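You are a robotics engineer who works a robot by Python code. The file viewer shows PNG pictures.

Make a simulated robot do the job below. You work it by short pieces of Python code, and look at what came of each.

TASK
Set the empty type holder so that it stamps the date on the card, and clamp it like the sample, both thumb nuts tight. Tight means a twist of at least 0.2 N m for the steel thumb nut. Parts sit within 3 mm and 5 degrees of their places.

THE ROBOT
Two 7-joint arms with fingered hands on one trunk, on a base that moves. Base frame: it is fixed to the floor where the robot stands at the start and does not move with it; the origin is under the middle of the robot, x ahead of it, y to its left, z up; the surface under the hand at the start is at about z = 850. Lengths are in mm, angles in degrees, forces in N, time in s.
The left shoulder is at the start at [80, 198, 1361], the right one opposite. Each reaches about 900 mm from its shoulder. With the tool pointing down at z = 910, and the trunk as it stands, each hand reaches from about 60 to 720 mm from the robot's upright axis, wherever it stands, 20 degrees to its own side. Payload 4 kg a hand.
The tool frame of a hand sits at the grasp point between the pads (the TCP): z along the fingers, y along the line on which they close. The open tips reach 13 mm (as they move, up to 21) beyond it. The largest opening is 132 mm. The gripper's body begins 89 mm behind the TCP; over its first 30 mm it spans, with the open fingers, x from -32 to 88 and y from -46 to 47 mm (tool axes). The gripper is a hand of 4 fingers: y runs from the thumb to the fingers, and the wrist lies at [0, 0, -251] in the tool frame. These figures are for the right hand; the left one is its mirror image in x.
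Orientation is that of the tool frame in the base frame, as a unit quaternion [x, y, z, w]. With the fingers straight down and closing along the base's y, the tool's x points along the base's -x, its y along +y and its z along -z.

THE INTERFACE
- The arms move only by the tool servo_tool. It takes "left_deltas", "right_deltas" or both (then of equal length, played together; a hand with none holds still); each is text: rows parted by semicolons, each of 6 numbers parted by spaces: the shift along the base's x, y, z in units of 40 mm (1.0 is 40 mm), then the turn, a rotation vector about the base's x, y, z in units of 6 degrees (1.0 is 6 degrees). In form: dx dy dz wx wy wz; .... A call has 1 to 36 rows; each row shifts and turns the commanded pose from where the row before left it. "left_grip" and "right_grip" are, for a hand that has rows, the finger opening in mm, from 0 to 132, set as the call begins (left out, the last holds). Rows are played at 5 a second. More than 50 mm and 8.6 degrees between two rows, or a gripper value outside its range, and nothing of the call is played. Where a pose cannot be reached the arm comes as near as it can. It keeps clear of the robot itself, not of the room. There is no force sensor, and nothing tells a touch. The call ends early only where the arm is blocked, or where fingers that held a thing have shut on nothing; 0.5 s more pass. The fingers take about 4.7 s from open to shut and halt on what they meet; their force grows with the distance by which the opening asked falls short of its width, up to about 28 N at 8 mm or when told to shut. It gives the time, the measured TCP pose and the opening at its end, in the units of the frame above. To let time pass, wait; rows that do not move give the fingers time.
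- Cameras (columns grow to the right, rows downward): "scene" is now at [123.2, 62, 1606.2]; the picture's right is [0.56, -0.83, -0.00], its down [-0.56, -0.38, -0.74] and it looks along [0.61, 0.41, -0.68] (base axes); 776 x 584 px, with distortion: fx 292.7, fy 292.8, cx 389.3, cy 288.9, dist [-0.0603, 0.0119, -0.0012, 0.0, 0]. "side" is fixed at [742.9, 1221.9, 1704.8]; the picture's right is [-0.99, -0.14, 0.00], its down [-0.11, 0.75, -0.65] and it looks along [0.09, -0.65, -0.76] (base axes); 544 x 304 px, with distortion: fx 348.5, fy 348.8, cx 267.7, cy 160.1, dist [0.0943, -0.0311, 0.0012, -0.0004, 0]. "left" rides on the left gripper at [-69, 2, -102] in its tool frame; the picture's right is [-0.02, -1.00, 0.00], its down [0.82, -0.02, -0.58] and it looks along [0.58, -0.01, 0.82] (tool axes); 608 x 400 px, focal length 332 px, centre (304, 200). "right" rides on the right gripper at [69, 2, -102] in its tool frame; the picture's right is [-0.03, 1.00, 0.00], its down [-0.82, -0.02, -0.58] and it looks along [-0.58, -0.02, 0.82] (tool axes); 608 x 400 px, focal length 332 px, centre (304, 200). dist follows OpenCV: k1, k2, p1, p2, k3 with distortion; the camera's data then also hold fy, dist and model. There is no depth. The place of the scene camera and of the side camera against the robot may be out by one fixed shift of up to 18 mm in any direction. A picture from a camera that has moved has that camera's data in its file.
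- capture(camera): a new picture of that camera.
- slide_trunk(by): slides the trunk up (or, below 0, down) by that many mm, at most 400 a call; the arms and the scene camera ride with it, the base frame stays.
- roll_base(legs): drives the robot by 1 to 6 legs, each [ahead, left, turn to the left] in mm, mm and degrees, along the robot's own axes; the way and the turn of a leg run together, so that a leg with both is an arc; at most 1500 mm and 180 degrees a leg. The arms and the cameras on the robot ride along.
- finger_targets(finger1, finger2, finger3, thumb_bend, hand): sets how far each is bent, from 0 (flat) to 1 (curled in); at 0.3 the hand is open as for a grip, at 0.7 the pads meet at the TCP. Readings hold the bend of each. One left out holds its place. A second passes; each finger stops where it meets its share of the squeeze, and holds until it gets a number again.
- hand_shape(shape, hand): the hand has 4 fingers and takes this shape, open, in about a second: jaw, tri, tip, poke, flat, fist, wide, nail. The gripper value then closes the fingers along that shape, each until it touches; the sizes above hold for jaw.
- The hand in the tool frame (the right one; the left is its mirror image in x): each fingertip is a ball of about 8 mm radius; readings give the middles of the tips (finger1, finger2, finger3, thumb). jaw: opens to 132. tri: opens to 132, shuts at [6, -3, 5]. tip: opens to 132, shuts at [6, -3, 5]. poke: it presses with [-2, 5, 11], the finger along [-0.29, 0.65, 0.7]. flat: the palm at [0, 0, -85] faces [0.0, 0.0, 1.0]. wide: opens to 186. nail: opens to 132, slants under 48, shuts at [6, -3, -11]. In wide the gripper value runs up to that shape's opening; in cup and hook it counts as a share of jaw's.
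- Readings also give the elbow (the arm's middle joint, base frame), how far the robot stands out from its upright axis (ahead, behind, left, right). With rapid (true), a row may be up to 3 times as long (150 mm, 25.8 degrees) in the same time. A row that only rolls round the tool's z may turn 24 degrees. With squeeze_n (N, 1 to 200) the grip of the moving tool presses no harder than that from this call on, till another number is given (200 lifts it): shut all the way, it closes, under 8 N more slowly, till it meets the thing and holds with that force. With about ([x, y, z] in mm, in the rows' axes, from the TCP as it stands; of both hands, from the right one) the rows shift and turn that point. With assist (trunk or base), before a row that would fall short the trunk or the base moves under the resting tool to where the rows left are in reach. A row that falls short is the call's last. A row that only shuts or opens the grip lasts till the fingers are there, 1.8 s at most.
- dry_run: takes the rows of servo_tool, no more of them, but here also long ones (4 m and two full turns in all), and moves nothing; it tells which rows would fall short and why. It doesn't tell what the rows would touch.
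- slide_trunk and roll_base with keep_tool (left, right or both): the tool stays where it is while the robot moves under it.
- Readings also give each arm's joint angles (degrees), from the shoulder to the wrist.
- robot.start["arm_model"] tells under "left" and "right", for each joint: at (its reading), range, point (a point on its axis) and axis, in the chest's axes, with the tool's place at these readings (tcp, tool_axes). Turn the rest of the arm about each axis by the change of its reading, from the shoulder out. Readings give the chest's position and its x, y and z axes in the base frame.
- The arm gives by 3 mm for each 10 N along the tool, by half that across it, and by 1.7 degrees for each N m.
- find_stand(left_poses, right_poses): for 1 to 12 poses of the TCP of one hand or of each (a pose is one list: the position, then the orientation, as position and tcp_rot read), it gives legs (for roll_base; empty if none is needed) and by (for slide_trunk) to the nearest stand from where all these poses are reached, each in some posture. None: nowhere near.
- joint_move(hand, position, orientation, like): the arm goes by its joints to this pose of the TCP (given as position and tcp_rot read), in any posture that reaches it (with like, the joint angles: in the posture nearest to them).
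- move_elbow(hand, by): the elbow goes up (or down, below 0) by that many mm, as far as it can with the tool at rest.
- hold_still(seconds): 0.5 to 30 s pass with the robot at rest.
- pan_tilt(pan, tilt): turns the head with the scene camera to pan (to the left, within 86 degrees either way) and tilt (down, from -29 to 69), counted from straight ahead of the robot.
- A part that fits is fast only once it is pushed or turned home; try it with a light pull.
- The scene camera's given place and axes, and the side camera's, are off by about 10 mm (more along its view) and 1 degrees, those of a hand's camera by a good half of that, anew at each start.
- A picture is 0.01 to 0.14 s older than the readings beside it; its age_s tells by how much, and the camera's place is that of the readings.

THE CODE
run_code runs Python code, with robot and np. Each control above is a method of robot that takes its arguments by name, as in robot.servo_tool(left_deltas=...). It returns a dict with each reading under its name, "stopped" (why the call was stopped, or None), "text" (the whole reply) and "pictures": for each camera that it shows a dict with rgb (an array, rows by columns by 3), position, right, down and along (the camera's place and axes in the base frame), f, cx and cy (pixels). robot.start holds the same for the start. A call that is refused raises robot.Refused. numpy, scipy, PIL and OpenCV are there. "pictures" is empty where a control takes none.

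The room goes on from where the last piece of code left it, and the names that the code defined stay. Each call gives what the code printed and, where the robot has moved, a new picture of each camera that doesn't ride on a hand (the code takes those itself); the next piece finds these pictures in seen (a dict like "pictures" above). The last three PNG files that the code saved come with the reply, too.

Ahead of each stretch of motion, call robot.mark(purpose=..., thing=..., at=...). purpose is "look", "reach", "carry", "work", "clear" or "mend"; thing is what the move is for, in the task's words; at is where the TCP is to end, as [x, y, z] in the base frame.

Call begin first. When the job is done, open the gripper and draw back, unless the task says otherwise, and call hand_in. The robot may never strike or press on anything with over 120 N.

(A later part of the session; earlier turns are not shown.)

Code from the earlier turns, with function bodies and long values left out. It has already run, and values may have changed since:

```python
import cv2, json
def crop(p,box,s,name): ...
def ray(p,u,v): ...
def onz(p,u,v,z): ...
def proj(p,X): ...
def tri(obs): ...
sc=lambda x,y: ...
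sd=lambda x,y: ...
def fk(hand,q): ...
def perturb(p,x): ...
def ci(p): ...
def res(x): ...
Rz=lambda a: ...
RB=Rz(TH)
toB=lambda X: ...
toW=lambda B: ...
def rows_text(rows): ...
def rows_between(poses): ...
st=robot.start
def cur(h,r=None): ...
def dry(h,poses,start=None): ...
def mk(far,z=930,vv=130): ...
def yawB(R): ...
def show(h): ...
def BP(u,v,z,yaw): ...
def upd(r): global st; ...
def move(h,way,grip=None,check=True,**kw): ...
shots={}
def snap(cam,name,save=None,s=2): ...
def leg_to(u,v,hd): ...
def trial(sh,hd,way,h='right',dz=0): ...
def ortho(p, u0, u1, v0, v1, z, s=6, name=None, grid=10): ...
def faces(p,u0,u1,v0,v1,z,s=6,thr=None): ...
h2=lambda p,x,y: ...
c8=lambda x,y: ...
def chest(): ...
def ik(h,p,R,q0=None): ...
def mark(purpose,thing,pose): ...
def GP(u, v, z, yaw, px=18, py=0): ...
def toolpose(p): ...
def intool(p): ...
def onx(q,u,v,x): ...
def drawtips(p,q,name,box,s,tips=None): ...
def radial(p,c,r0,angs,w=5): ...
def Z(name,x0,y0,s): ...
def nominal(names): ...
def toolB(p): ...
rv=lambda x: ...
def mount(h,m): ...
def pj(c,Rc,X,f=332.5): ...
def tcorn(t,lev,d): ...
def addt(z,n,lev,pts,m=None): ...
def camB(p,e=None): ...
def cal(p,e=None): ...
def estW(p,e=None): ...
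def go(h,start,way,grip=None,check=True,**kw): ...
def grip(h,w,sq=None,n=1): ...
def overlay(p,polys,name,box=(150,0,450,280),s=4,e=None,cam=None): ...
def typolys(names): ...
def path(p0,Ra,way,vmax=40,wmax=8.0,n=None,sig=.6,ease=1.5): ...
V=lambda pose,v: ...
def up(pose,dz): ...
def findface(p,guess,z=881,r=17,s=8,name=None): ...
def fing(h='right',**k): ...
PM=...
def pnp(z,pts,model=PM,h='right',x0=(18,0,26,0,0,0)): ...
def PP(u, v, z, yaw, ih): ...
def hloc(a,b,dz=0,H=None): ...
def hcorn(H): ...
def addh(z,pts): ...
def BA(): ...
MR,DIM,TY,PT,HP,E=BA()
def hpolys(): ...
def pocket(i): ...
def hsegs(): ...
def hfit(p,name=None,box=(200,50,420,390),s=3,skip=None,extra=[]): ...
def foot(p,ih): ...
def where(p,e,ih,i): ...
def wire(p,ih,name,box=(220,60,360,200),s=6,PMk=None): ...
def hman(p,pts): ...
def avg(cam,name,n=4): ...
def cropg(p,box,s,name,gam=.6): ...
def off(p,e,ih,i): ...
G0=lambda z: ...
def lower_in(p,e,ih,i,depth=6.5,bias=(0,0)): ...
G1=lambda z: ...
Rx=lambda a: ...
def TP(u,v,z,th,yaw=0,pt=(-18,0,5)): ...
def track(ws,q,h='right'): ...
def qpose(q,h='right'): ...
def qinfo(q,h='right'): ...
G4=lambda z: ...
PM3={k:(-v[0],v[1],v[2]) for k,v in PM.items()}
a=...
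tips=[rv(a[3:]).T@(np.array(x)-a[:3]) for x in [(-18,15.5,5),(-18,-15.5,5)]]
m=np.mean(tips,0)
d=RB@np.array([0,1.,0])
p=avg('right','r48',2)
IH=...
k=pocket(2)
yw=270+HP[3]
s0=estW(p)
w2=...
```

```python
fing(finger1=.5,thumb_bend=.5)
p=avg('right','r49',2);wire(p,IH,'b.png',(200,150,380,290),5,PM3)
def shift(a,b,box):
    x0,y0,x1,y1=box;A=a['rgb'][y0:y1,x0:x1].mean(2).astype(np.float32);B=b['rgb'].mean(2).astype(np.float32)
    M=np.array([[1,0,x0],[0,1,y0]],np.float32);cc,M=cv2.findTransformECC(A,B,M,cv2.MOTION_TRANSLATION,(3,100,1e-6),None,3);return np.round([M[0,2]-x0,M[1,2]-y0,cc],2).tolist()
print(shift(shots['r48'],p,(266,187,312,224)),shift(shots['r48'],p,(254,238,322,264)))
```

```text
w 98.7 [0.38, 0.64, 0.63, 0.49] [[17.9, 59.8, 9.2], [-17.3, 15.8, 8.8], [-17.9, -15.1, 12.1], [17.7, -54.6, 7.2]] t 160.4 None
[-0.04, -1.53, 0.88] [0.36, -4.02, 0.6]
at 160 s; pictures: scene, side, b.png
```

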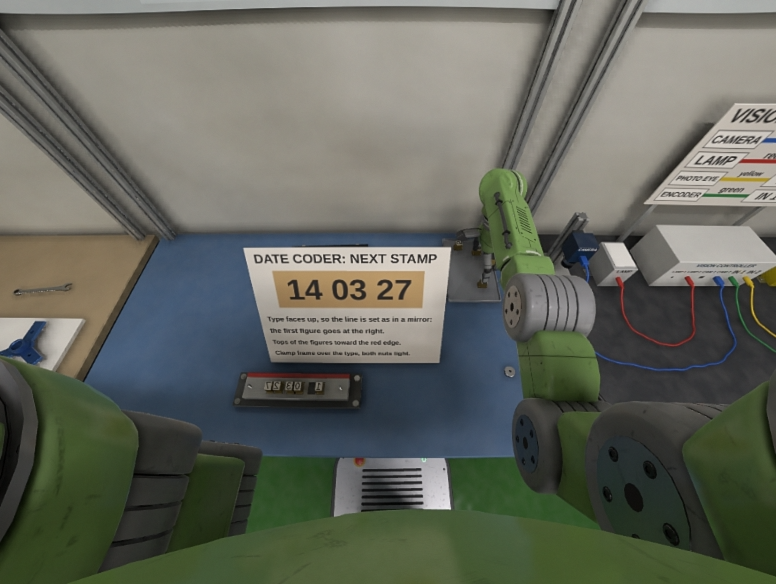

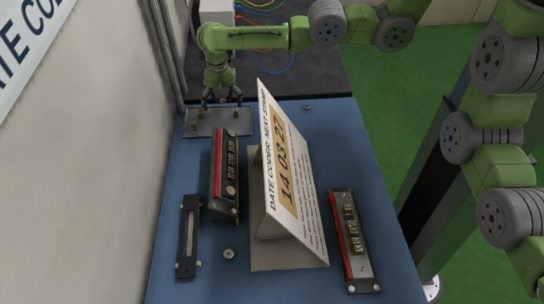

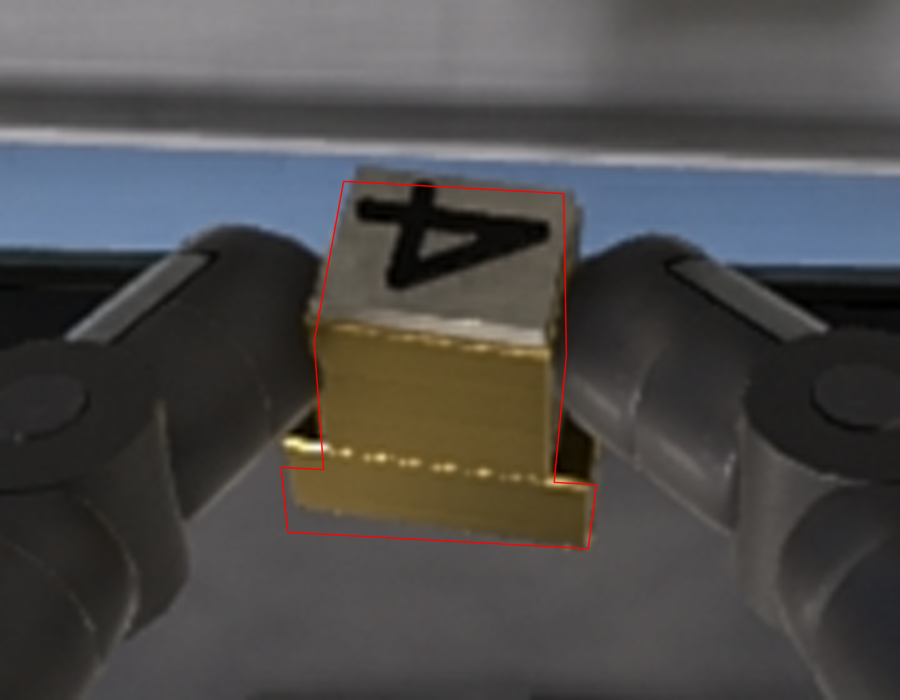

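```python
p=avg('right','r50',3);print(p['st']['clock'],p['st']['right_fingertips']);cropg(p,(235,175,345,275),10,'a.png',.7)
a=pnp(Z('r49',200,150,5),dict(tl=(308,320),tr=(553,355),wl=(357,165),wr=(575,194),fl=(281,440),fr=(595,488),bl=(298,510),br=(588,550)),PM3,x0=IH)
print([rv(a[3:]).T@(np.array(x)-a[:3]) for x in st['right_fingertips'][1:3]])
```

```text
160.4 [[17.9, 59.8, 9.2], [-17.3, 15.8, 8.8], [-17.9, -15.1, 12.1], [17.7, -54.6, 7.2]]
in hand [-38.3   0.5  18.5  -5.  -77.8   9.8] rms 0.39 sd [0.4 0.1 0.4 0.5 0.5 0.2]
[array([ -2.4,  15.1, -23.1]), array([ -4.7, -15.8, -20.7])]
at 160 s; pictures: a.png
```

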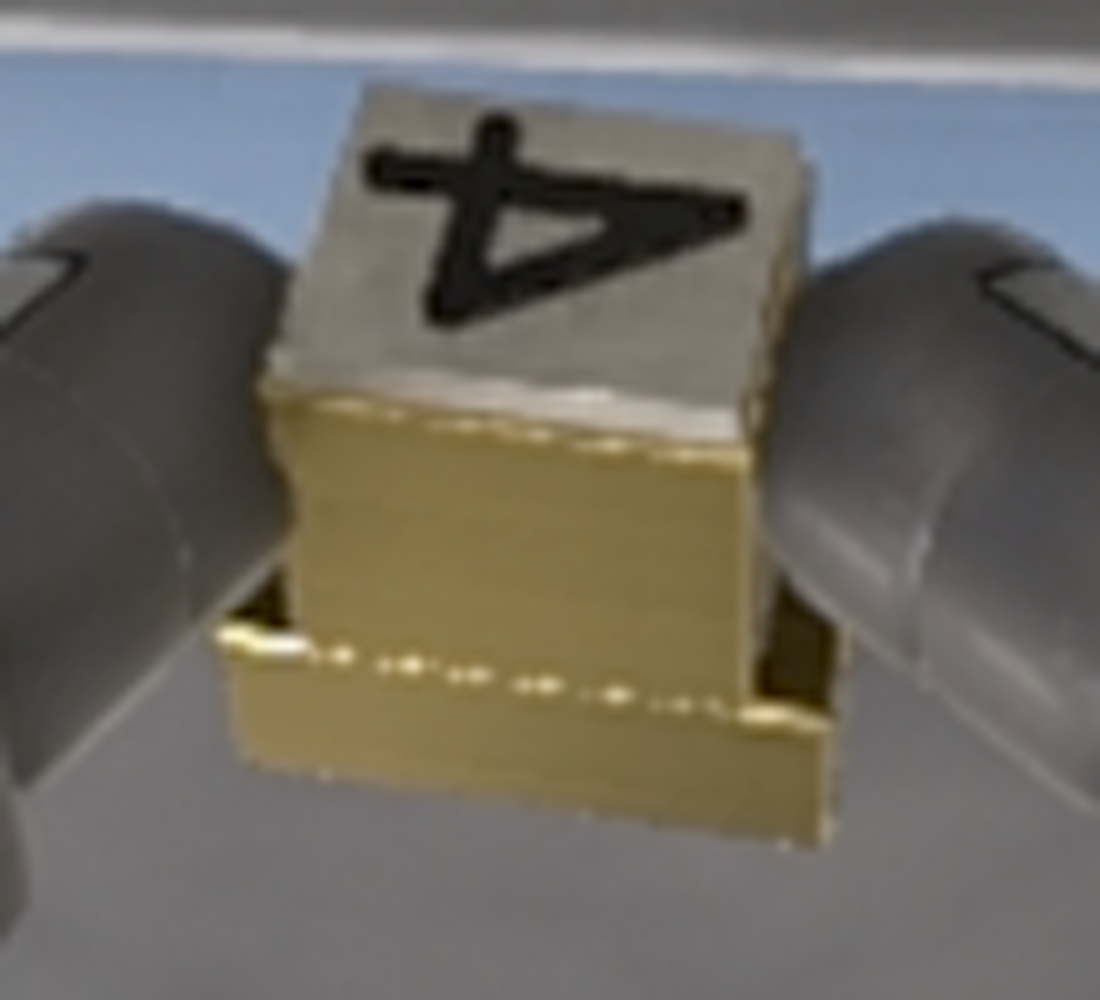

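```python
IH=pnp(Z('r50',235,175,10),dict(tl=(260,388),tr=(755,461),wl=(364,82),wr=(798,134),fl=(212,632),fr=(839,724),bl=(246,768),br=(828,848)),PM3,x0=IH)
mark('carry','type 4',PP(k[0],k[1],871,yw,IH))
go('right',estW(p),[TP(400,75,920,-6),TP(300,110,912,-3),TP(225,132,912,0)],vmax=28,squeeze_n=15)
p=avg('right','r51',2);print(st['right_fingertips']);wire(p,IH,'b.png',(200,150,380,290),5,PM3);print(shift(shots['r50'],p,(268,187,312,222)))
track([PP(k[0],k[1],871,yw,IH)],[-33,-47,60,60,104,-64,1]);
```

```text
in hand [-38.1   0.6  18.4  -5.4 -77.6   9.7] rms 0.32 sd [0.4 0.1 0.4 0.5 0.5 0.2]
rows 12 right B [223.9 149.6 917. ] yaw -90.1 z-axis [0.005, -0.003, -1.0] w 81.0 q [-1.2, -67.5, 94.6, 71.8, 42.0, -122.2, 43.8] t 163.8 stop None
[[18.4, 55.1, 9.5], [-17.3, 15.8, 8.8], [-17.6, -14.5, 14.5], [18.3, -40.8, 5.8]]
[-0.26, -1.48, 0.9]
[153.6 515.8 912.1] [-29.6 -39.4  57.7  57.2 105.  -79.2  10. ] 0.0 wrist [192.1 273.4 966. ] elbow [ -56.3  130.7 1077.1]
at 164 s; pictures: scene, side, b.png
```

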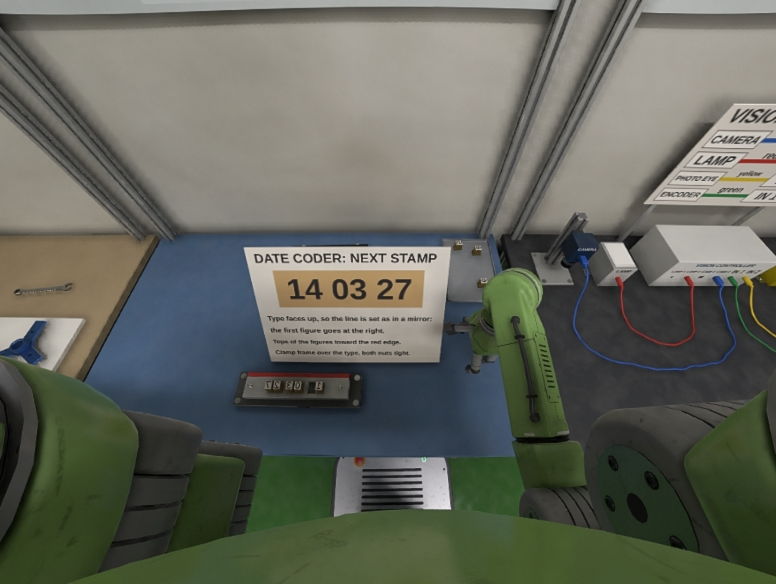

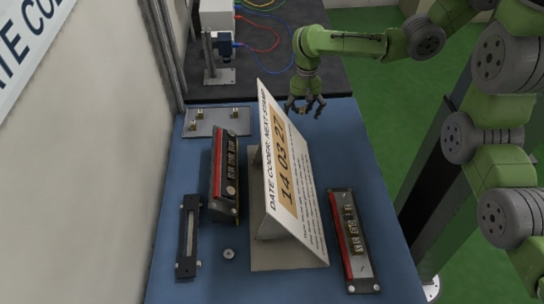

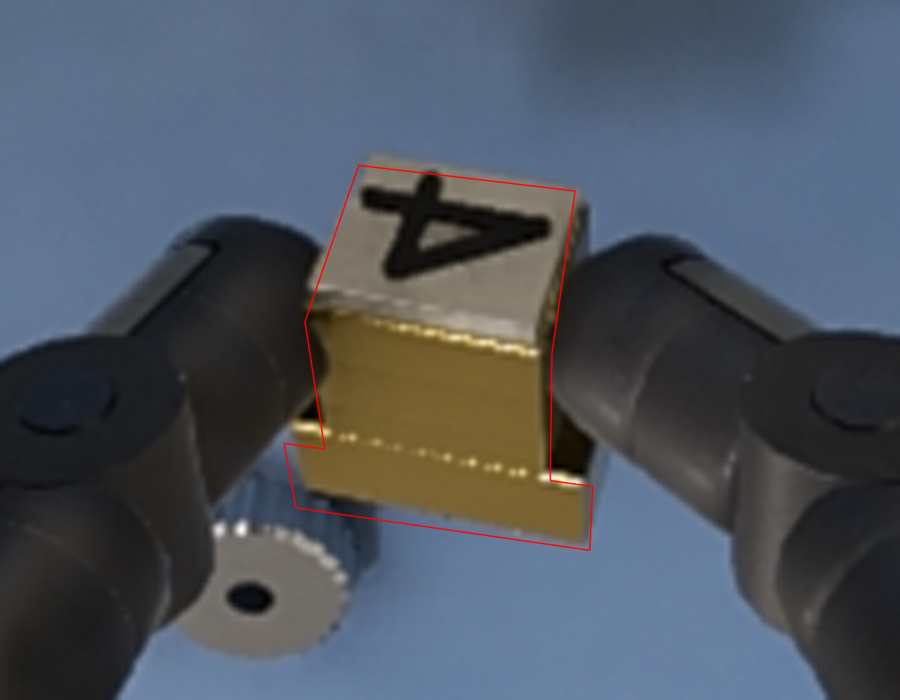

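```python
IH=pnp(Z('r51',200,150,5),dict(tl=(303,302),tr=(539,355),wl=(368,153),wr=(581,192),fl=(290,425),fr=(587,484),bl=(307,490),br=(583,545)),PM3,x0=IH)
print([rv(IH[3:]).T@(np.array(x)-IH[:3]) for x in st['right_fingertips'][1:3]])
cs=np.array([(a,b,0) for a in(-8,8) for b in(-13,13)])@rv(IH[3:]).T+IH[:3];print(cs)
C_=lambda n:cal(shots[n])
X,er=tri([h2(C_('r2'),881,546),h2(C_('r9'),1049,206),(C_('r18'),490/1.5,384/1.5),(C_('r23'),100+313/2,577/2)]);print('card foot corner',toB(X),er)
z=Z('r51',200,150,5)
X,er=tri([(C_('r0'),448.6,185.3),(C_('r2'),252.3,72.2),(C_('r51'),*z(250,597)[1:])]);print('nut top',toB(X),er)
cropg(p,(215,225,305,295),10,'a.png',.8);crop(p,(0,0,608,400),1.5,'b.png')
```

```text
in hand [-38.7   1.3  20.3 -10.4 -76.8  13.1] rms 0.48 sd [0.4 0.1 0.4 0.5 0.5 0.3]
[array([ -2.4,  15.7, -23.4]), array([ -5.2, -15. , -21.8])]
[[-39.6 -13.3  16.2]
 [-41.1  11.7   9.4]
 [-36.2  -9.   31.2]
 [-37.7  16.   24.4]]
card foot corner [411.7 221.  851.8] [1.1, 1.1, 0.7, 0.4]
nut top [192.6  51.2 857.9] [0.8, 1.0, 0.7]
at 164 s; pictures: a.png, b.png
```

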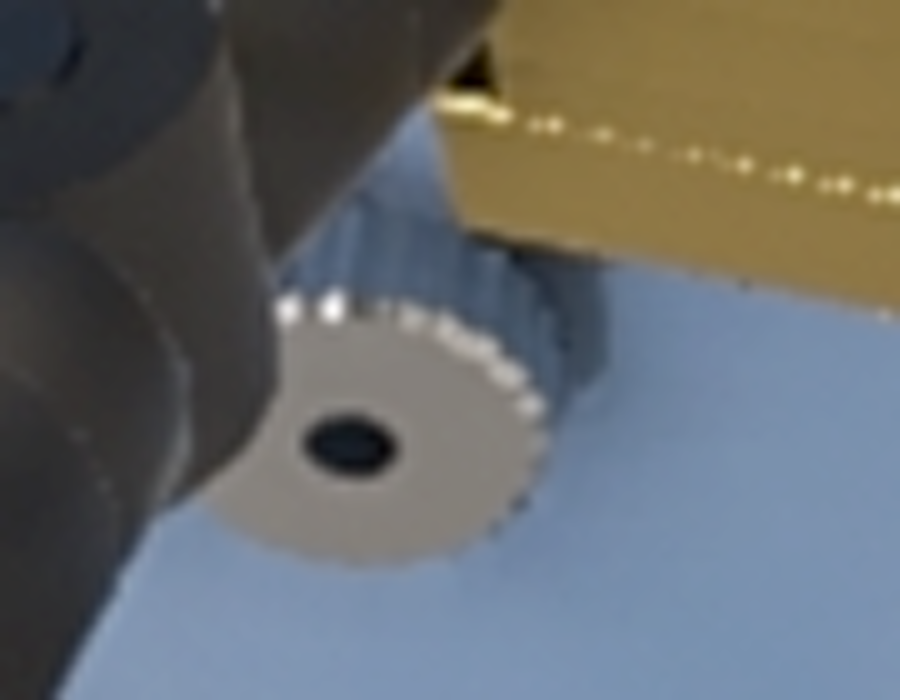

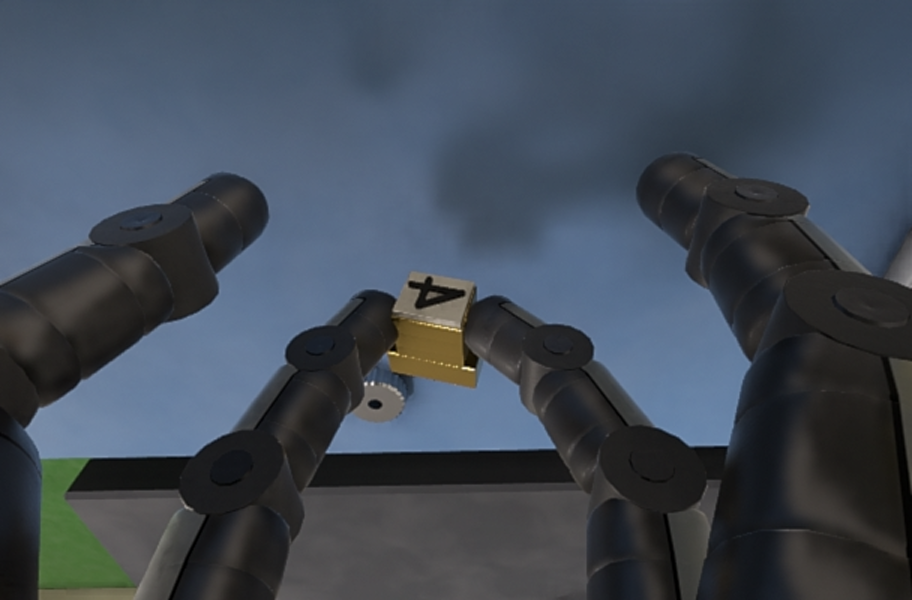

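```python
s0=estW(p);g=PP(228,125,858,254,IH)
way=[TP(226,130,898,14),TP(227,127,893,45),g]
track(way,st['right_joint angles']);ps=path(*s0,way,wmax=8.4,vmax=12)
low=np.array([(a,b,c) for a in(-8,8) for b in(-13,13) for c in(0,-26)])@rv(IH[3:]).T+IH[:3]
print([round((a+low@B.T)[:,2].min()) for a,B in ps])
mark('mend','type 4',g)
go('right',s0,way,wmax=8.4,vmax=12)
p=avg('right','r52',2);print(st['right_fingertips']);wire(p,IH,'b.png',(200,150,380,290),5,PM3);cropg(p,(235,170,345,270),10,'a.png',.7)
```

```text
[226.  146.3 907.2] [  12.1  -56.3   81.6   76.1   61.8 -131.    39.1] 0.0 wrist [ 226.    85.5 1151. ] elbow [ -73.7  148.  1125.4]
[227.  136.2 909.3] [  34.7  -38.7   71.2   61.3  109.9 -158.5   46.2] 0.0 wrist [ 227.   -41.5 1087. ] elbow [ -26.2  132.  1101.8]
[226.5 113.7 900.2] [  45.7  -13.1   71.9    2.   126.8 -164.    29.7] 11.0 wrist [ 223.7 -125.   956. ] elbow [  48.4   52.3 1135.6]
[886, 883, 874, 867, 864, 862, 861, 860, 858, 858, 858, 858]
rows 11 right B [225.9 148.1 915. ] yaw -90.1 z-axis [0.001, 0.034, -0.999] w 81.0 q [1.1, -66.7, 94.2, 71.8, 44.8, -123.0, 42.3] t 165.5 stop stopped in row 3 (right hand): the arm was blocked (arm near the robot's body); the commanded pose is now the measured one
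[[18.4, 55.1, 9.5], [-17.3, 15.8, 8.8], [-17.6, -14.5, 14.5], [18.3, -40.8, 5.8]]
at 166 s; pictures: scene, side, b.png, a.png
```

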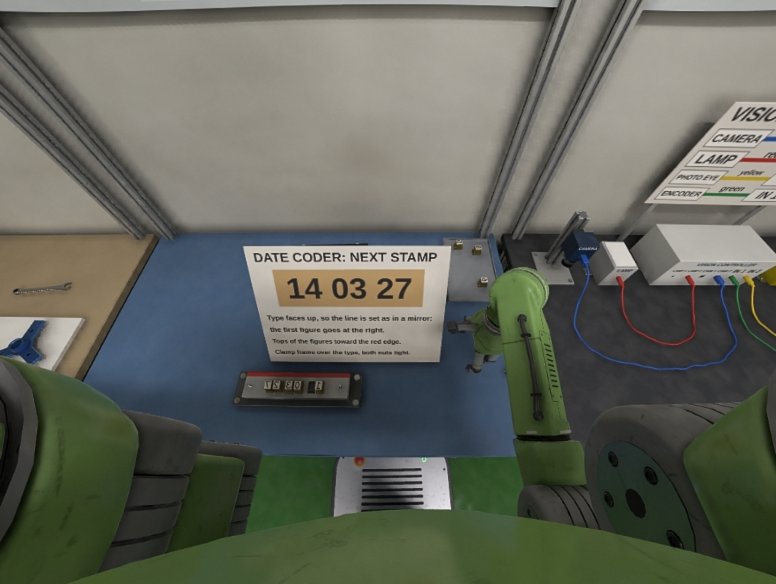

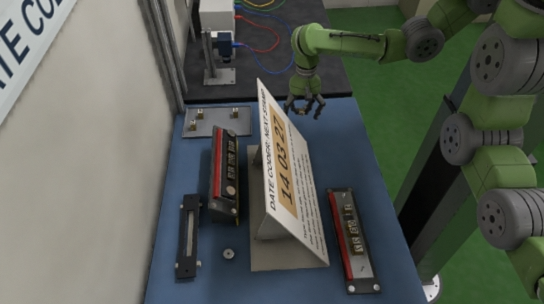

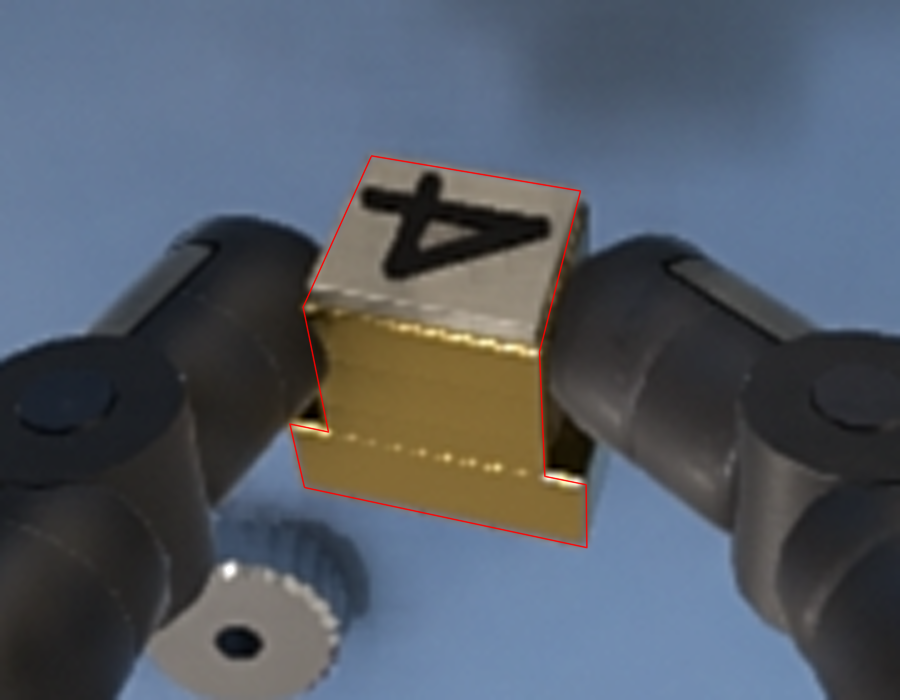

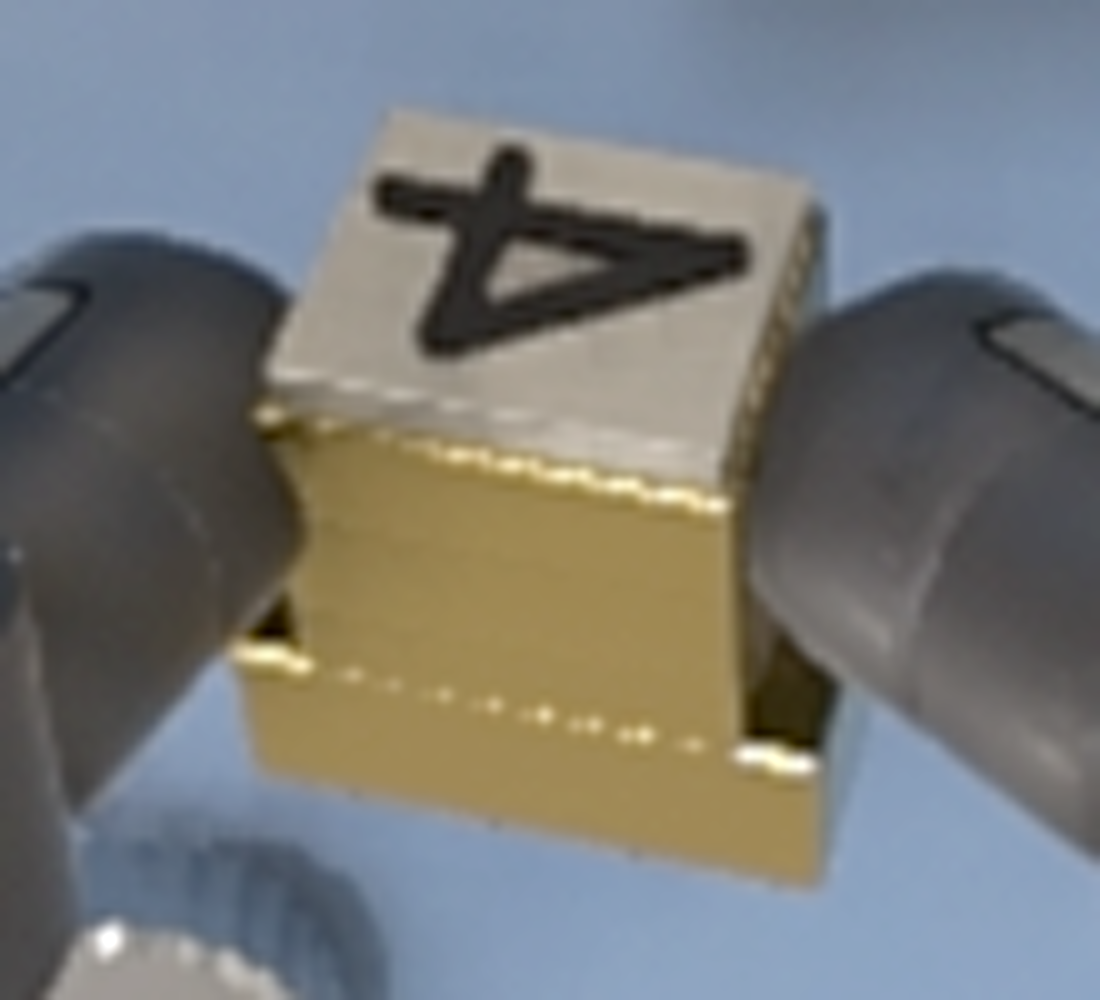

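```python
s0=estW(p);g=PP(140,392,858,254,IH)
way=[TP(178,175,905,6),TP(152,245,902,18),TP(143,330,898,42),g]
track(way,st['right_joint angles']);ps=path(*s0,way,wmax=7,vmax=22);print(len(ps))
print([round((a+low@B.T)[:,2].min()) for a,B in ps])
print(dry('right',ps[1:]+[PP(140,392,851,254,IH),PP(140,392,880,254,IH),GP(140,392,900,254),GP(140,392,876,254)],s0)['text'])
c=C_('r13');z=Z('r13',200,15,6);print('holder base corners',toB(onz(c,*z(318,60)[1:],855)),toB(onz(c,*z(1140,560)[1:],855)))
```

```text
[178.  192.4 911.9] [  -6.2  -66.    77.1   92.4   52.5 -129.1   54.3] 0.0 wrist [ 178.   166.1 1161.8] elbow [-125.1  131.8 1125. ]
[152.  260.6 912.3] [ -11.9  -66.    68.9  100.1   60.2 -122.5   58. ] 0.0 wrist [ 152.   182.9 1151.3] elbow [-146.4  118.4 1116.9]
[143.  340.  913.8] [  -9.2  -66.    64.6   95.5   74.5 -105.1   43. ] 0.0 wrist [ 143.   171.9 1100.5] elbow [-159.8  121.5 1114. ]
[138.5 380.7 900.2] [   2.2  -58.4   62.4   65.   110.7 -105.    12.3] 0.0 wrist [136.5 135.6 955.6] elbow [-135.5  144.6 1098.1]
18
[883, 882, 880, 879, 877, 875, 873, 872, 870, 868, 867, 866, 863, 861, 859, 858, 858, 858]
every row is in reach
right fingertips at the last pose, as now bent (base frame): [[674.0, 569.0, 868.0], [633.0, 535.0, 867.0], [602.0, 537.0, 862.0], [578.0, 574.0, 870.0]]
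holder base corners [192.5 413.1 855. ] [112.  415.4 855. ]
at 166 s; pictures: scene, side
```

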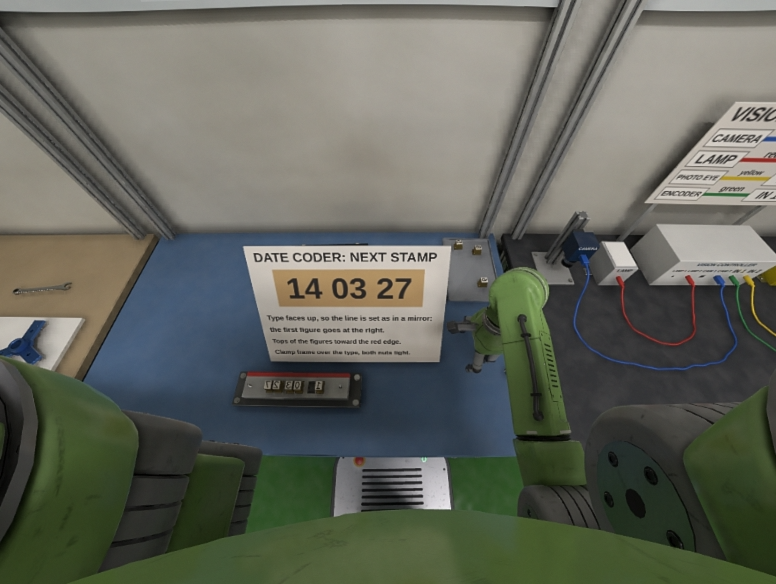

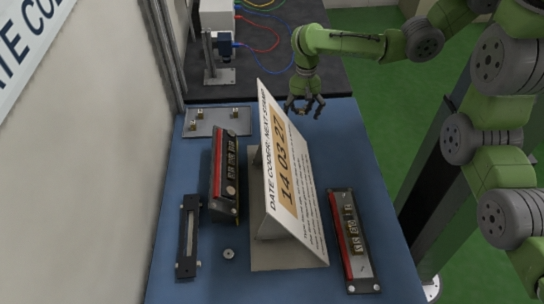

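```python
g=PP(75,432,859,269,IH)
way=[TP(182,180,905,4),TP(152,250,903,14,3),TP(115,345,900,40,9),g]
track(way,st['right_joint angles']);ps=path(*s0,way,wmax=6,vmax=20);print([round((a+low@B.T)[:,2].min()) for a,B in ps])
mark('mend','type 4',g)
go('right',s0,way,wmax=6,vmax=20,ease=2.5)
p=avg('right','r53',2);print(st['right_fingertips']);wire(p,IH,'b.png',(200,150,380,290),5,PM3);crop(p,(0,0,608,400),1.5,'a.png')
t_,R_=estW(p);print(toB(t_+R_@IH[:3]))
```

```text
[182.  197.6 911.2] [  -9.6  -66.    79.2   89.8   50.  -128.4   56.8] 0.0 wrist [ 182.   180.1 1161.9] elbow [-118.8  127.7 1127.6]
[151.1 266.2 912.2] [ -18.   -66.    71.9   97.6   56.8 -123.7   61.1] 0.0 wrist [ 154.3  205.6 1156.1] elbow [-135.4  109.9 1119.4]
[113.3 355.4 915.4] [ -16.7  -66.    65.    96.5   74.3 -108.3   44.4] 0.0 wrist [ 138.6  195.9 1107.9] elbow [-155.2  106.2 1114.2]
[ 76.5 420.7 901.2] [ -13.   -57.2   62.1   64.8  110.7 -104.9   13. ] 0.0 wrist [138.  183.4 956.6] elbow [-128.5  120.4 1095.9]
[883, 882, 881, 879, 878, 876, 875, 874, 873, 871, 870, 869, 868, 867, 865, 863, 861, 860, 859, 859, 859]
rows 21 right B [ 75.5 420.5 900.9] yaw -75.1 z-axis [-0.25, 0.944, -0.214] w 81.0 q [-12.7, -51.7, 48.9, 77.0, 111.5, -106.8, 18.0] t 170.1 stop None
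[[18.4, 55.1, 9.5], [-17.3, 15.8, 8.8], [-17.6, -14.5, 14.5], [18.3, -40.8, 5.8]]
[ 73.6 432.1 859. ]
at 170 s; pictures: scene, side, b.png, a.png
```

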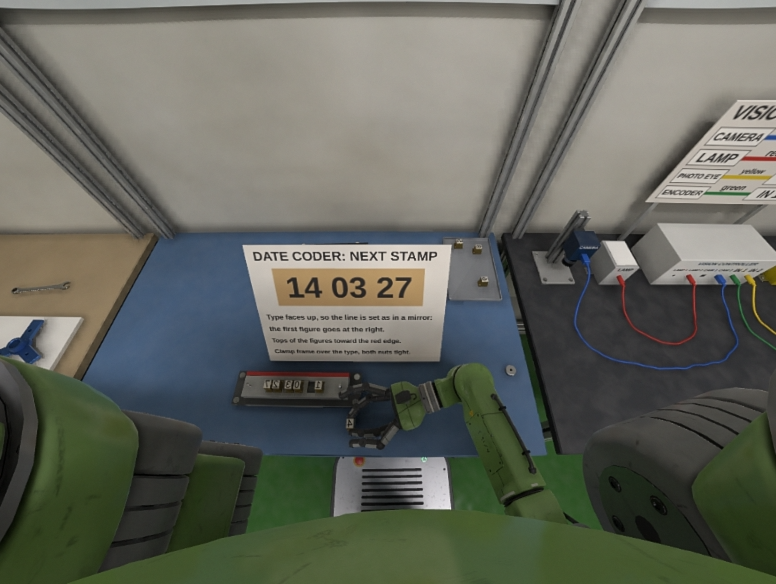

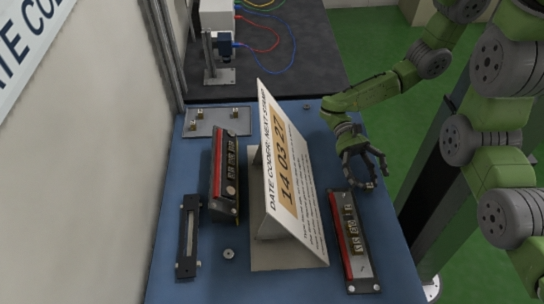

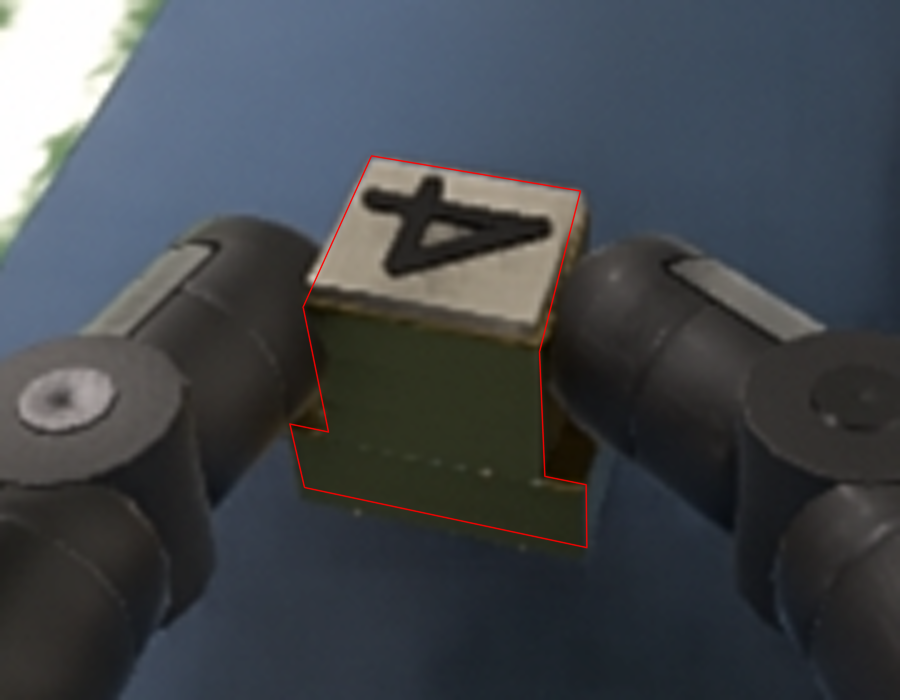

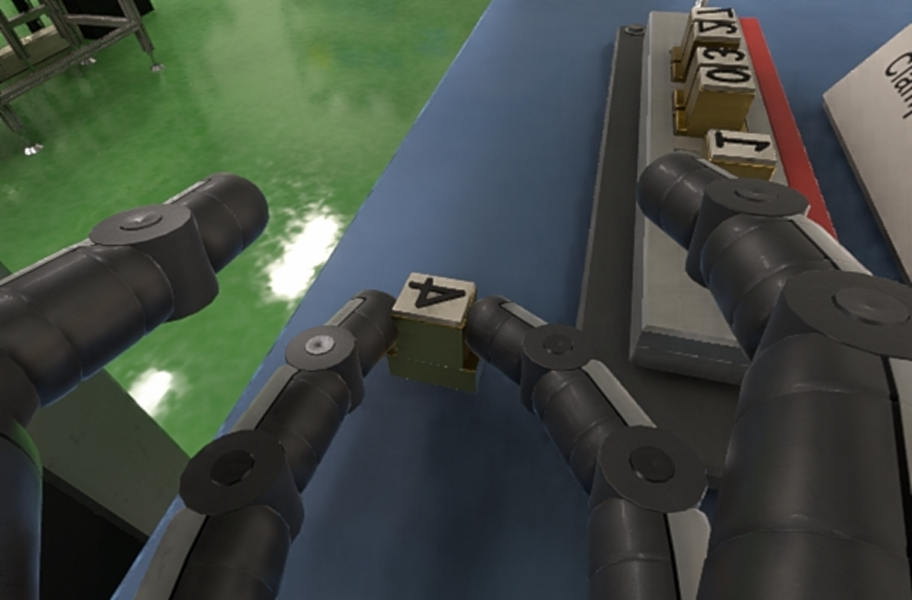

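```python
IH=pnp(Z('r53',200,150,5),dict(tl=(304,301),tr=(541,342),wl=(370,156),wr=(581,190),bl=(303,504),br=(590,558),fr=(592,488)),PM3,x0=IH)
low=np.array([(a,b,0) for a in(-8,8) for b in(-13,13)])@rv(IH[3:]).T+IH[:3];B_=toB(t_+low@R_.T);print(B_,np.round(RB.T@(R_@rv(IH[3:]))[:,2],3).tolist())
dz=850.0-B_[:,2].min();s0=estW(p)
go('right',s0,[up(s0,dz)],vmax=2)
p=avg('right','r54',2);print(st['right_fingertips']);wire(p,IH,'b.png',(200,150,380,290),5,PM3)
t_,R_=estW(p);print(toB(t_+low@R_.T))
```

```text
in hand [-38.3   1.5  17.8 -10.6 -81.   12.3] rms 0.23 sd [0.4 0.1 0.4 0.5 0.5 0.3]
[[ 61.4 421.9 860.2]
 [ 87.4 421.9 860.7]
 [ 61.4 437.9 859.1]
 [ 87.4 437.8 859.6]] [0.02, -0.067, -0.998]
rows 7 right B [ 75.6 421.3 893.1] yaw -75.6 z-axis [-0.243, 0.945, -0.217] w 81.0 q [-12.7, -50.4, 47.9, 75.5, 111.4, -106.5, 16.7] t 171.6 stop None
[[18.4, 55.1, 9.5], [-17.3, 15.8, 8.8], [-17.6, -14.5, 14.5], [18.3, -40.8, 5.8]]
[[ 61.7 422.7 852. ]
 [ 87.7 422.6 852.5]
 [ 61.9 438.7 850.9]
 [ 87.9 438.6 851.4]]
at 172 s; pictures: scene, side, b.png
```

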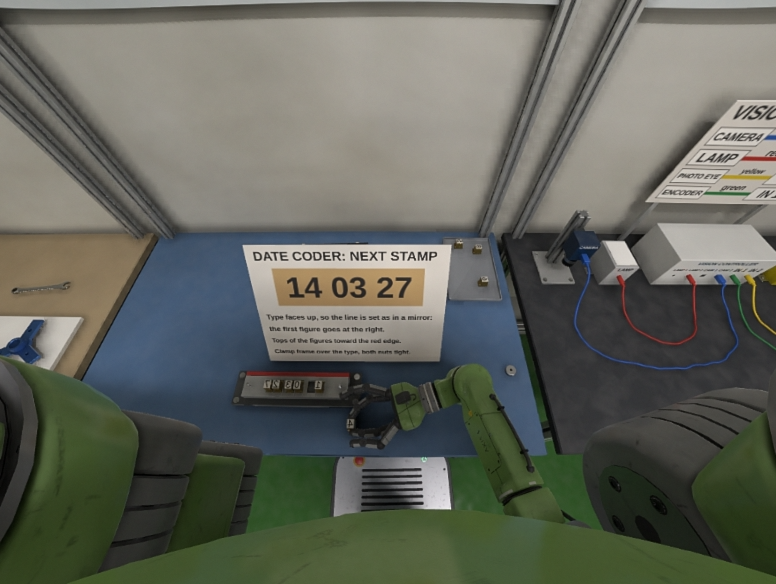

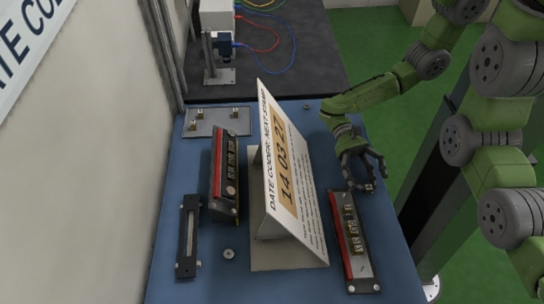

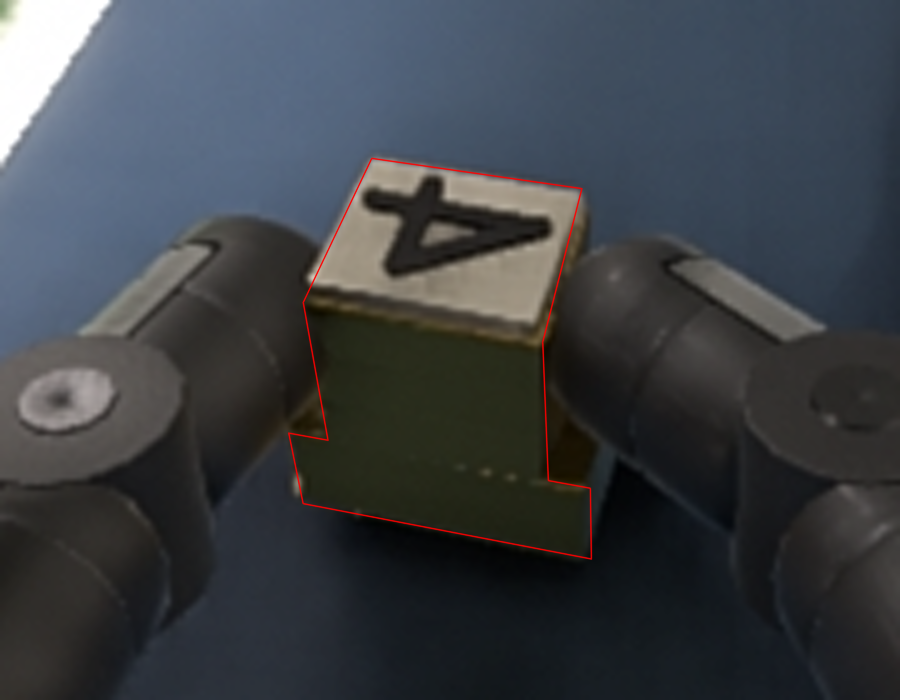

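```python
s0=estW(p);go('right',s0,[up(s0,-1.6)],vmax=1.6,ease=.5)
p=snap('right','r55');wire(p,IH,'a.png',(200,150,380,290),4,PM3)
fing(finger2=.54,finger3=.54)
p=avg('right','r56',2);wire(p,IH,'b.png',(200,150,380,290),5,PM3)
```

```text
rows 2 right B [ 75.1 420.8 889.8] yaw -75.4 z-axis [-0.246, 0.944, -0.218] w 81.0 q [-12.7, -50.3, 47.7, 75.3, 111.4, -106.4, 16.4] t 172.2 stop None
w 73.3 [0.46, 0.58, 0.57, 0.5] [[18.2, 47.9, 6.5], [-17.8, 27.8, 5.8], [-18.5, -26.0, 13.4], [18.3, -40.8, 5.8]] t 173.5 None
at 173 s; pictures: scene, side, a.png, b.png
```

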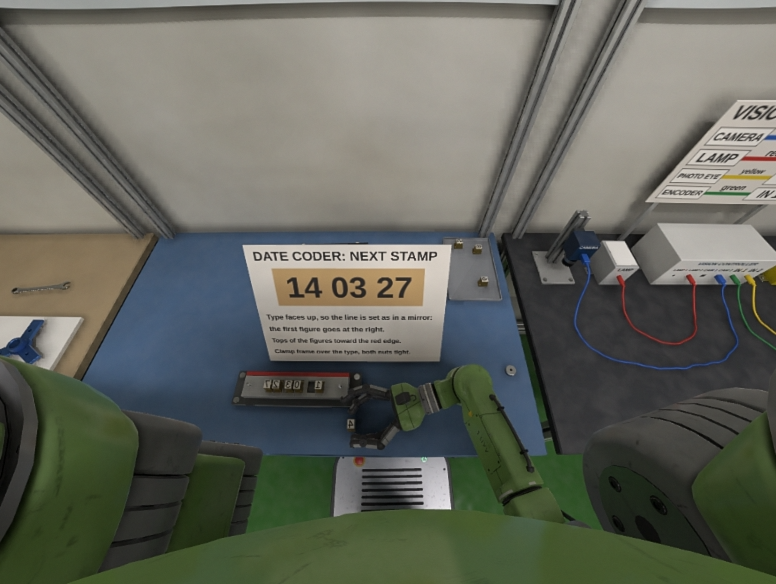

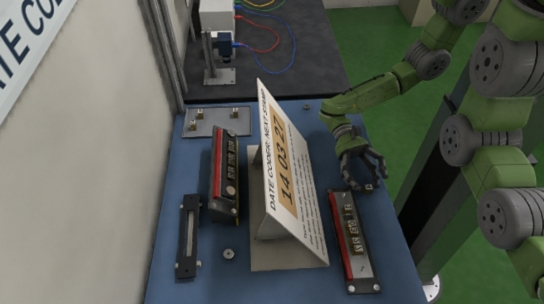

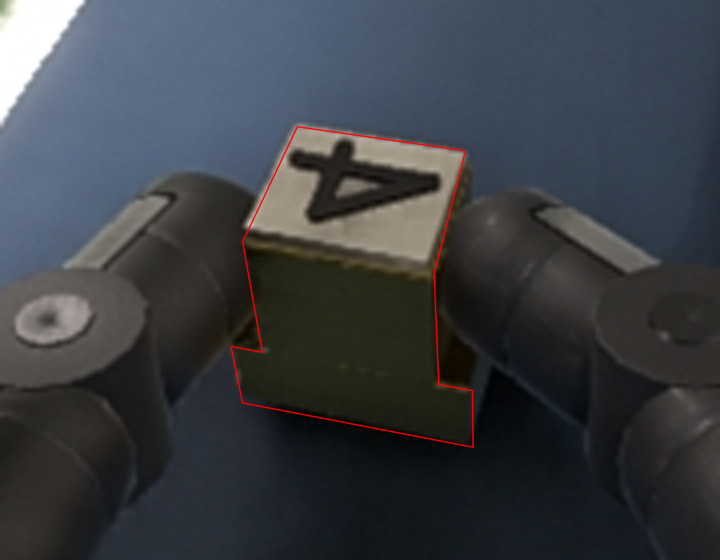

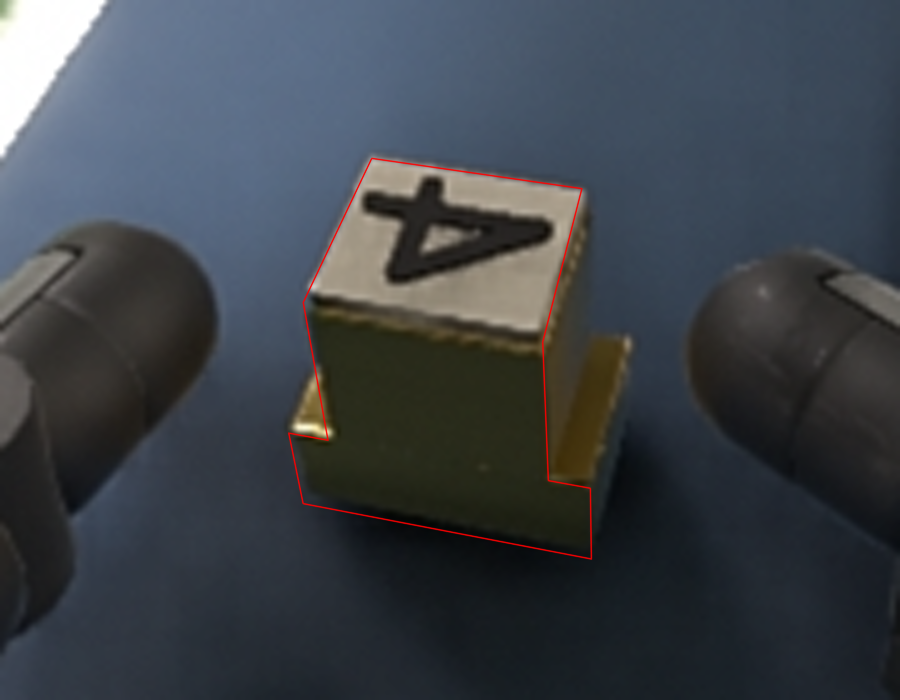

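```python
a=pnp(Z('r56',200,150,5),dict(tl=(305,310),tr=(543,351),wl=(370,157),wr=(582,190),fl=(288,429),fr=(594,484),gr=(632,340)),PM3,x0=IH)
t_,R_=estW(p);X4=toB(t_+R_@a[:3]);y4=yawB(R_@rv(a[3:]));print(X4,y4)
s0=(t_,R_);G4=lambda z:GP(X4[0],X4[1],z,y4,19);mark('reach','type 4',G4(875.5))
go('right',s0,[V(up(s0,10),3.5),V(up(s0,28),8),TP(75,422,908,50,9),V(G4(912),20),V(G4(897),5)],vmax=20,wmax=7.5,grip=32,squeeze_n=10)
p=avg('right','r57',2);print(st['right_fingertips'],toolB(p)[0]);crop(p,(0,0,608,400),1.5,'a.png');t=findface(p,(X4[0],X4[1],y4+90),877)
```

```text
in hand [-38.    1.6  18.9  -9.9 -77.4  12.2] rms 0.26 sd [0.4 0.2 0.5 0.5 0.5 0.3]
[ 74.2 431.6 848.8] -89.85924627410047
rows 21 right B [ 75.1 412.2 898.2] yaw -90.1 z-axis [0.0, 0.003, -1.0] w 32.8 q [-67.1, -55.5, 88.5, 67.8, 43.9, -125.2, 111.4] t 178.1 stop None
[[18.3, 24.6, 5.1], [-17.7, 24.0, 5.5], [-18.0, -24.2, 5.3], [18.4, -24.1, 5.3]] [ 74.3 411.9 898.2]
face [ 74.3 430.2   0. ] size 18.2 x 15.5
at 178 s; pictures: scene, side, a.png
```

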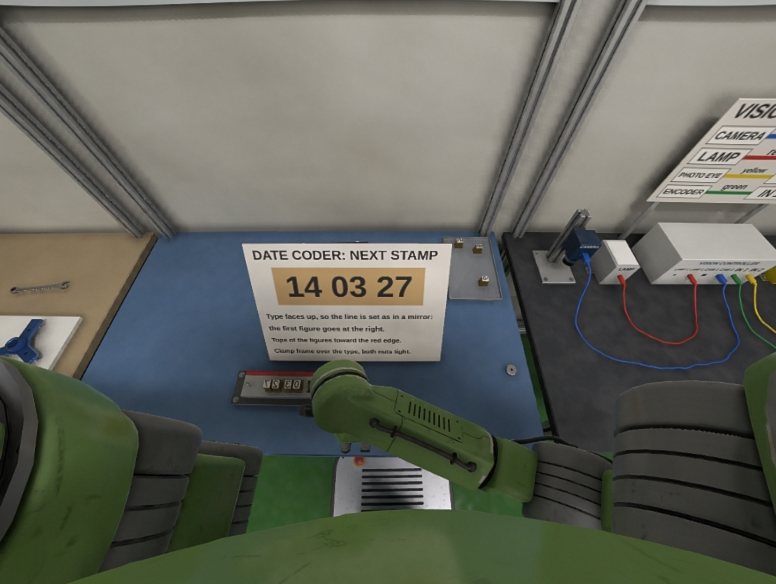

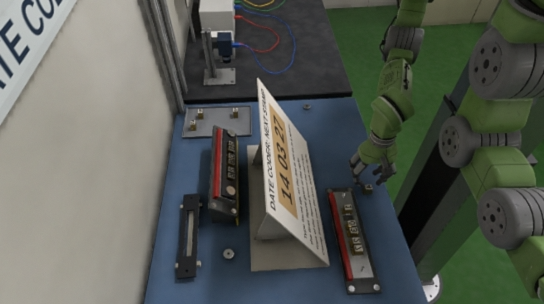

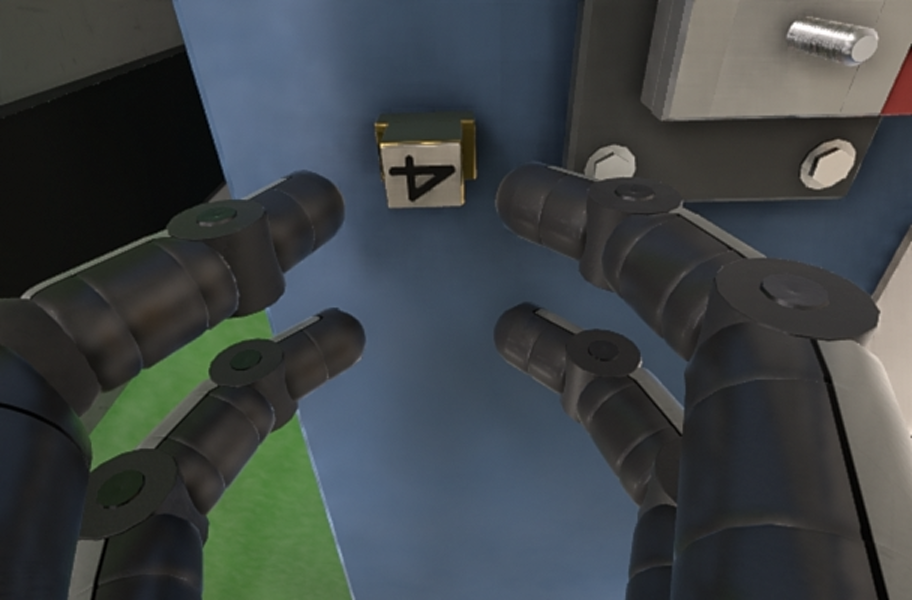

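```python
G4=lambda z:GP(t[0],t[1],z,-90,19.2)
go('right',estW(p),[V(G4(890),3),V(G4(875),2.8)])
grip('right',0,10)
p=avg('right','r58',2);cropg(p,(220,70,360,200),7,'a.png',.7);print(toolB(p)[0])
```

```text
rows 10 right B [ 75.  411.  874.2] yaw -90.1 z-axis [0.0, 0.003, -1.0] w 32.8 q [-67.0, -52.7, 83.1, 69.0, 42.6, -123.0, 109.9] t 180.4 stop None
w 8.8 [[17.4, 15.7, 5.1], [-18.0, 4.5, 4.9], [-18.3, -5.6, 3.7], [18.3, -13.9, 4.9]] t 182.2 None
[ 74.7 410.8 874.4]
at 182 s; pictures: scene, side, a.png
```

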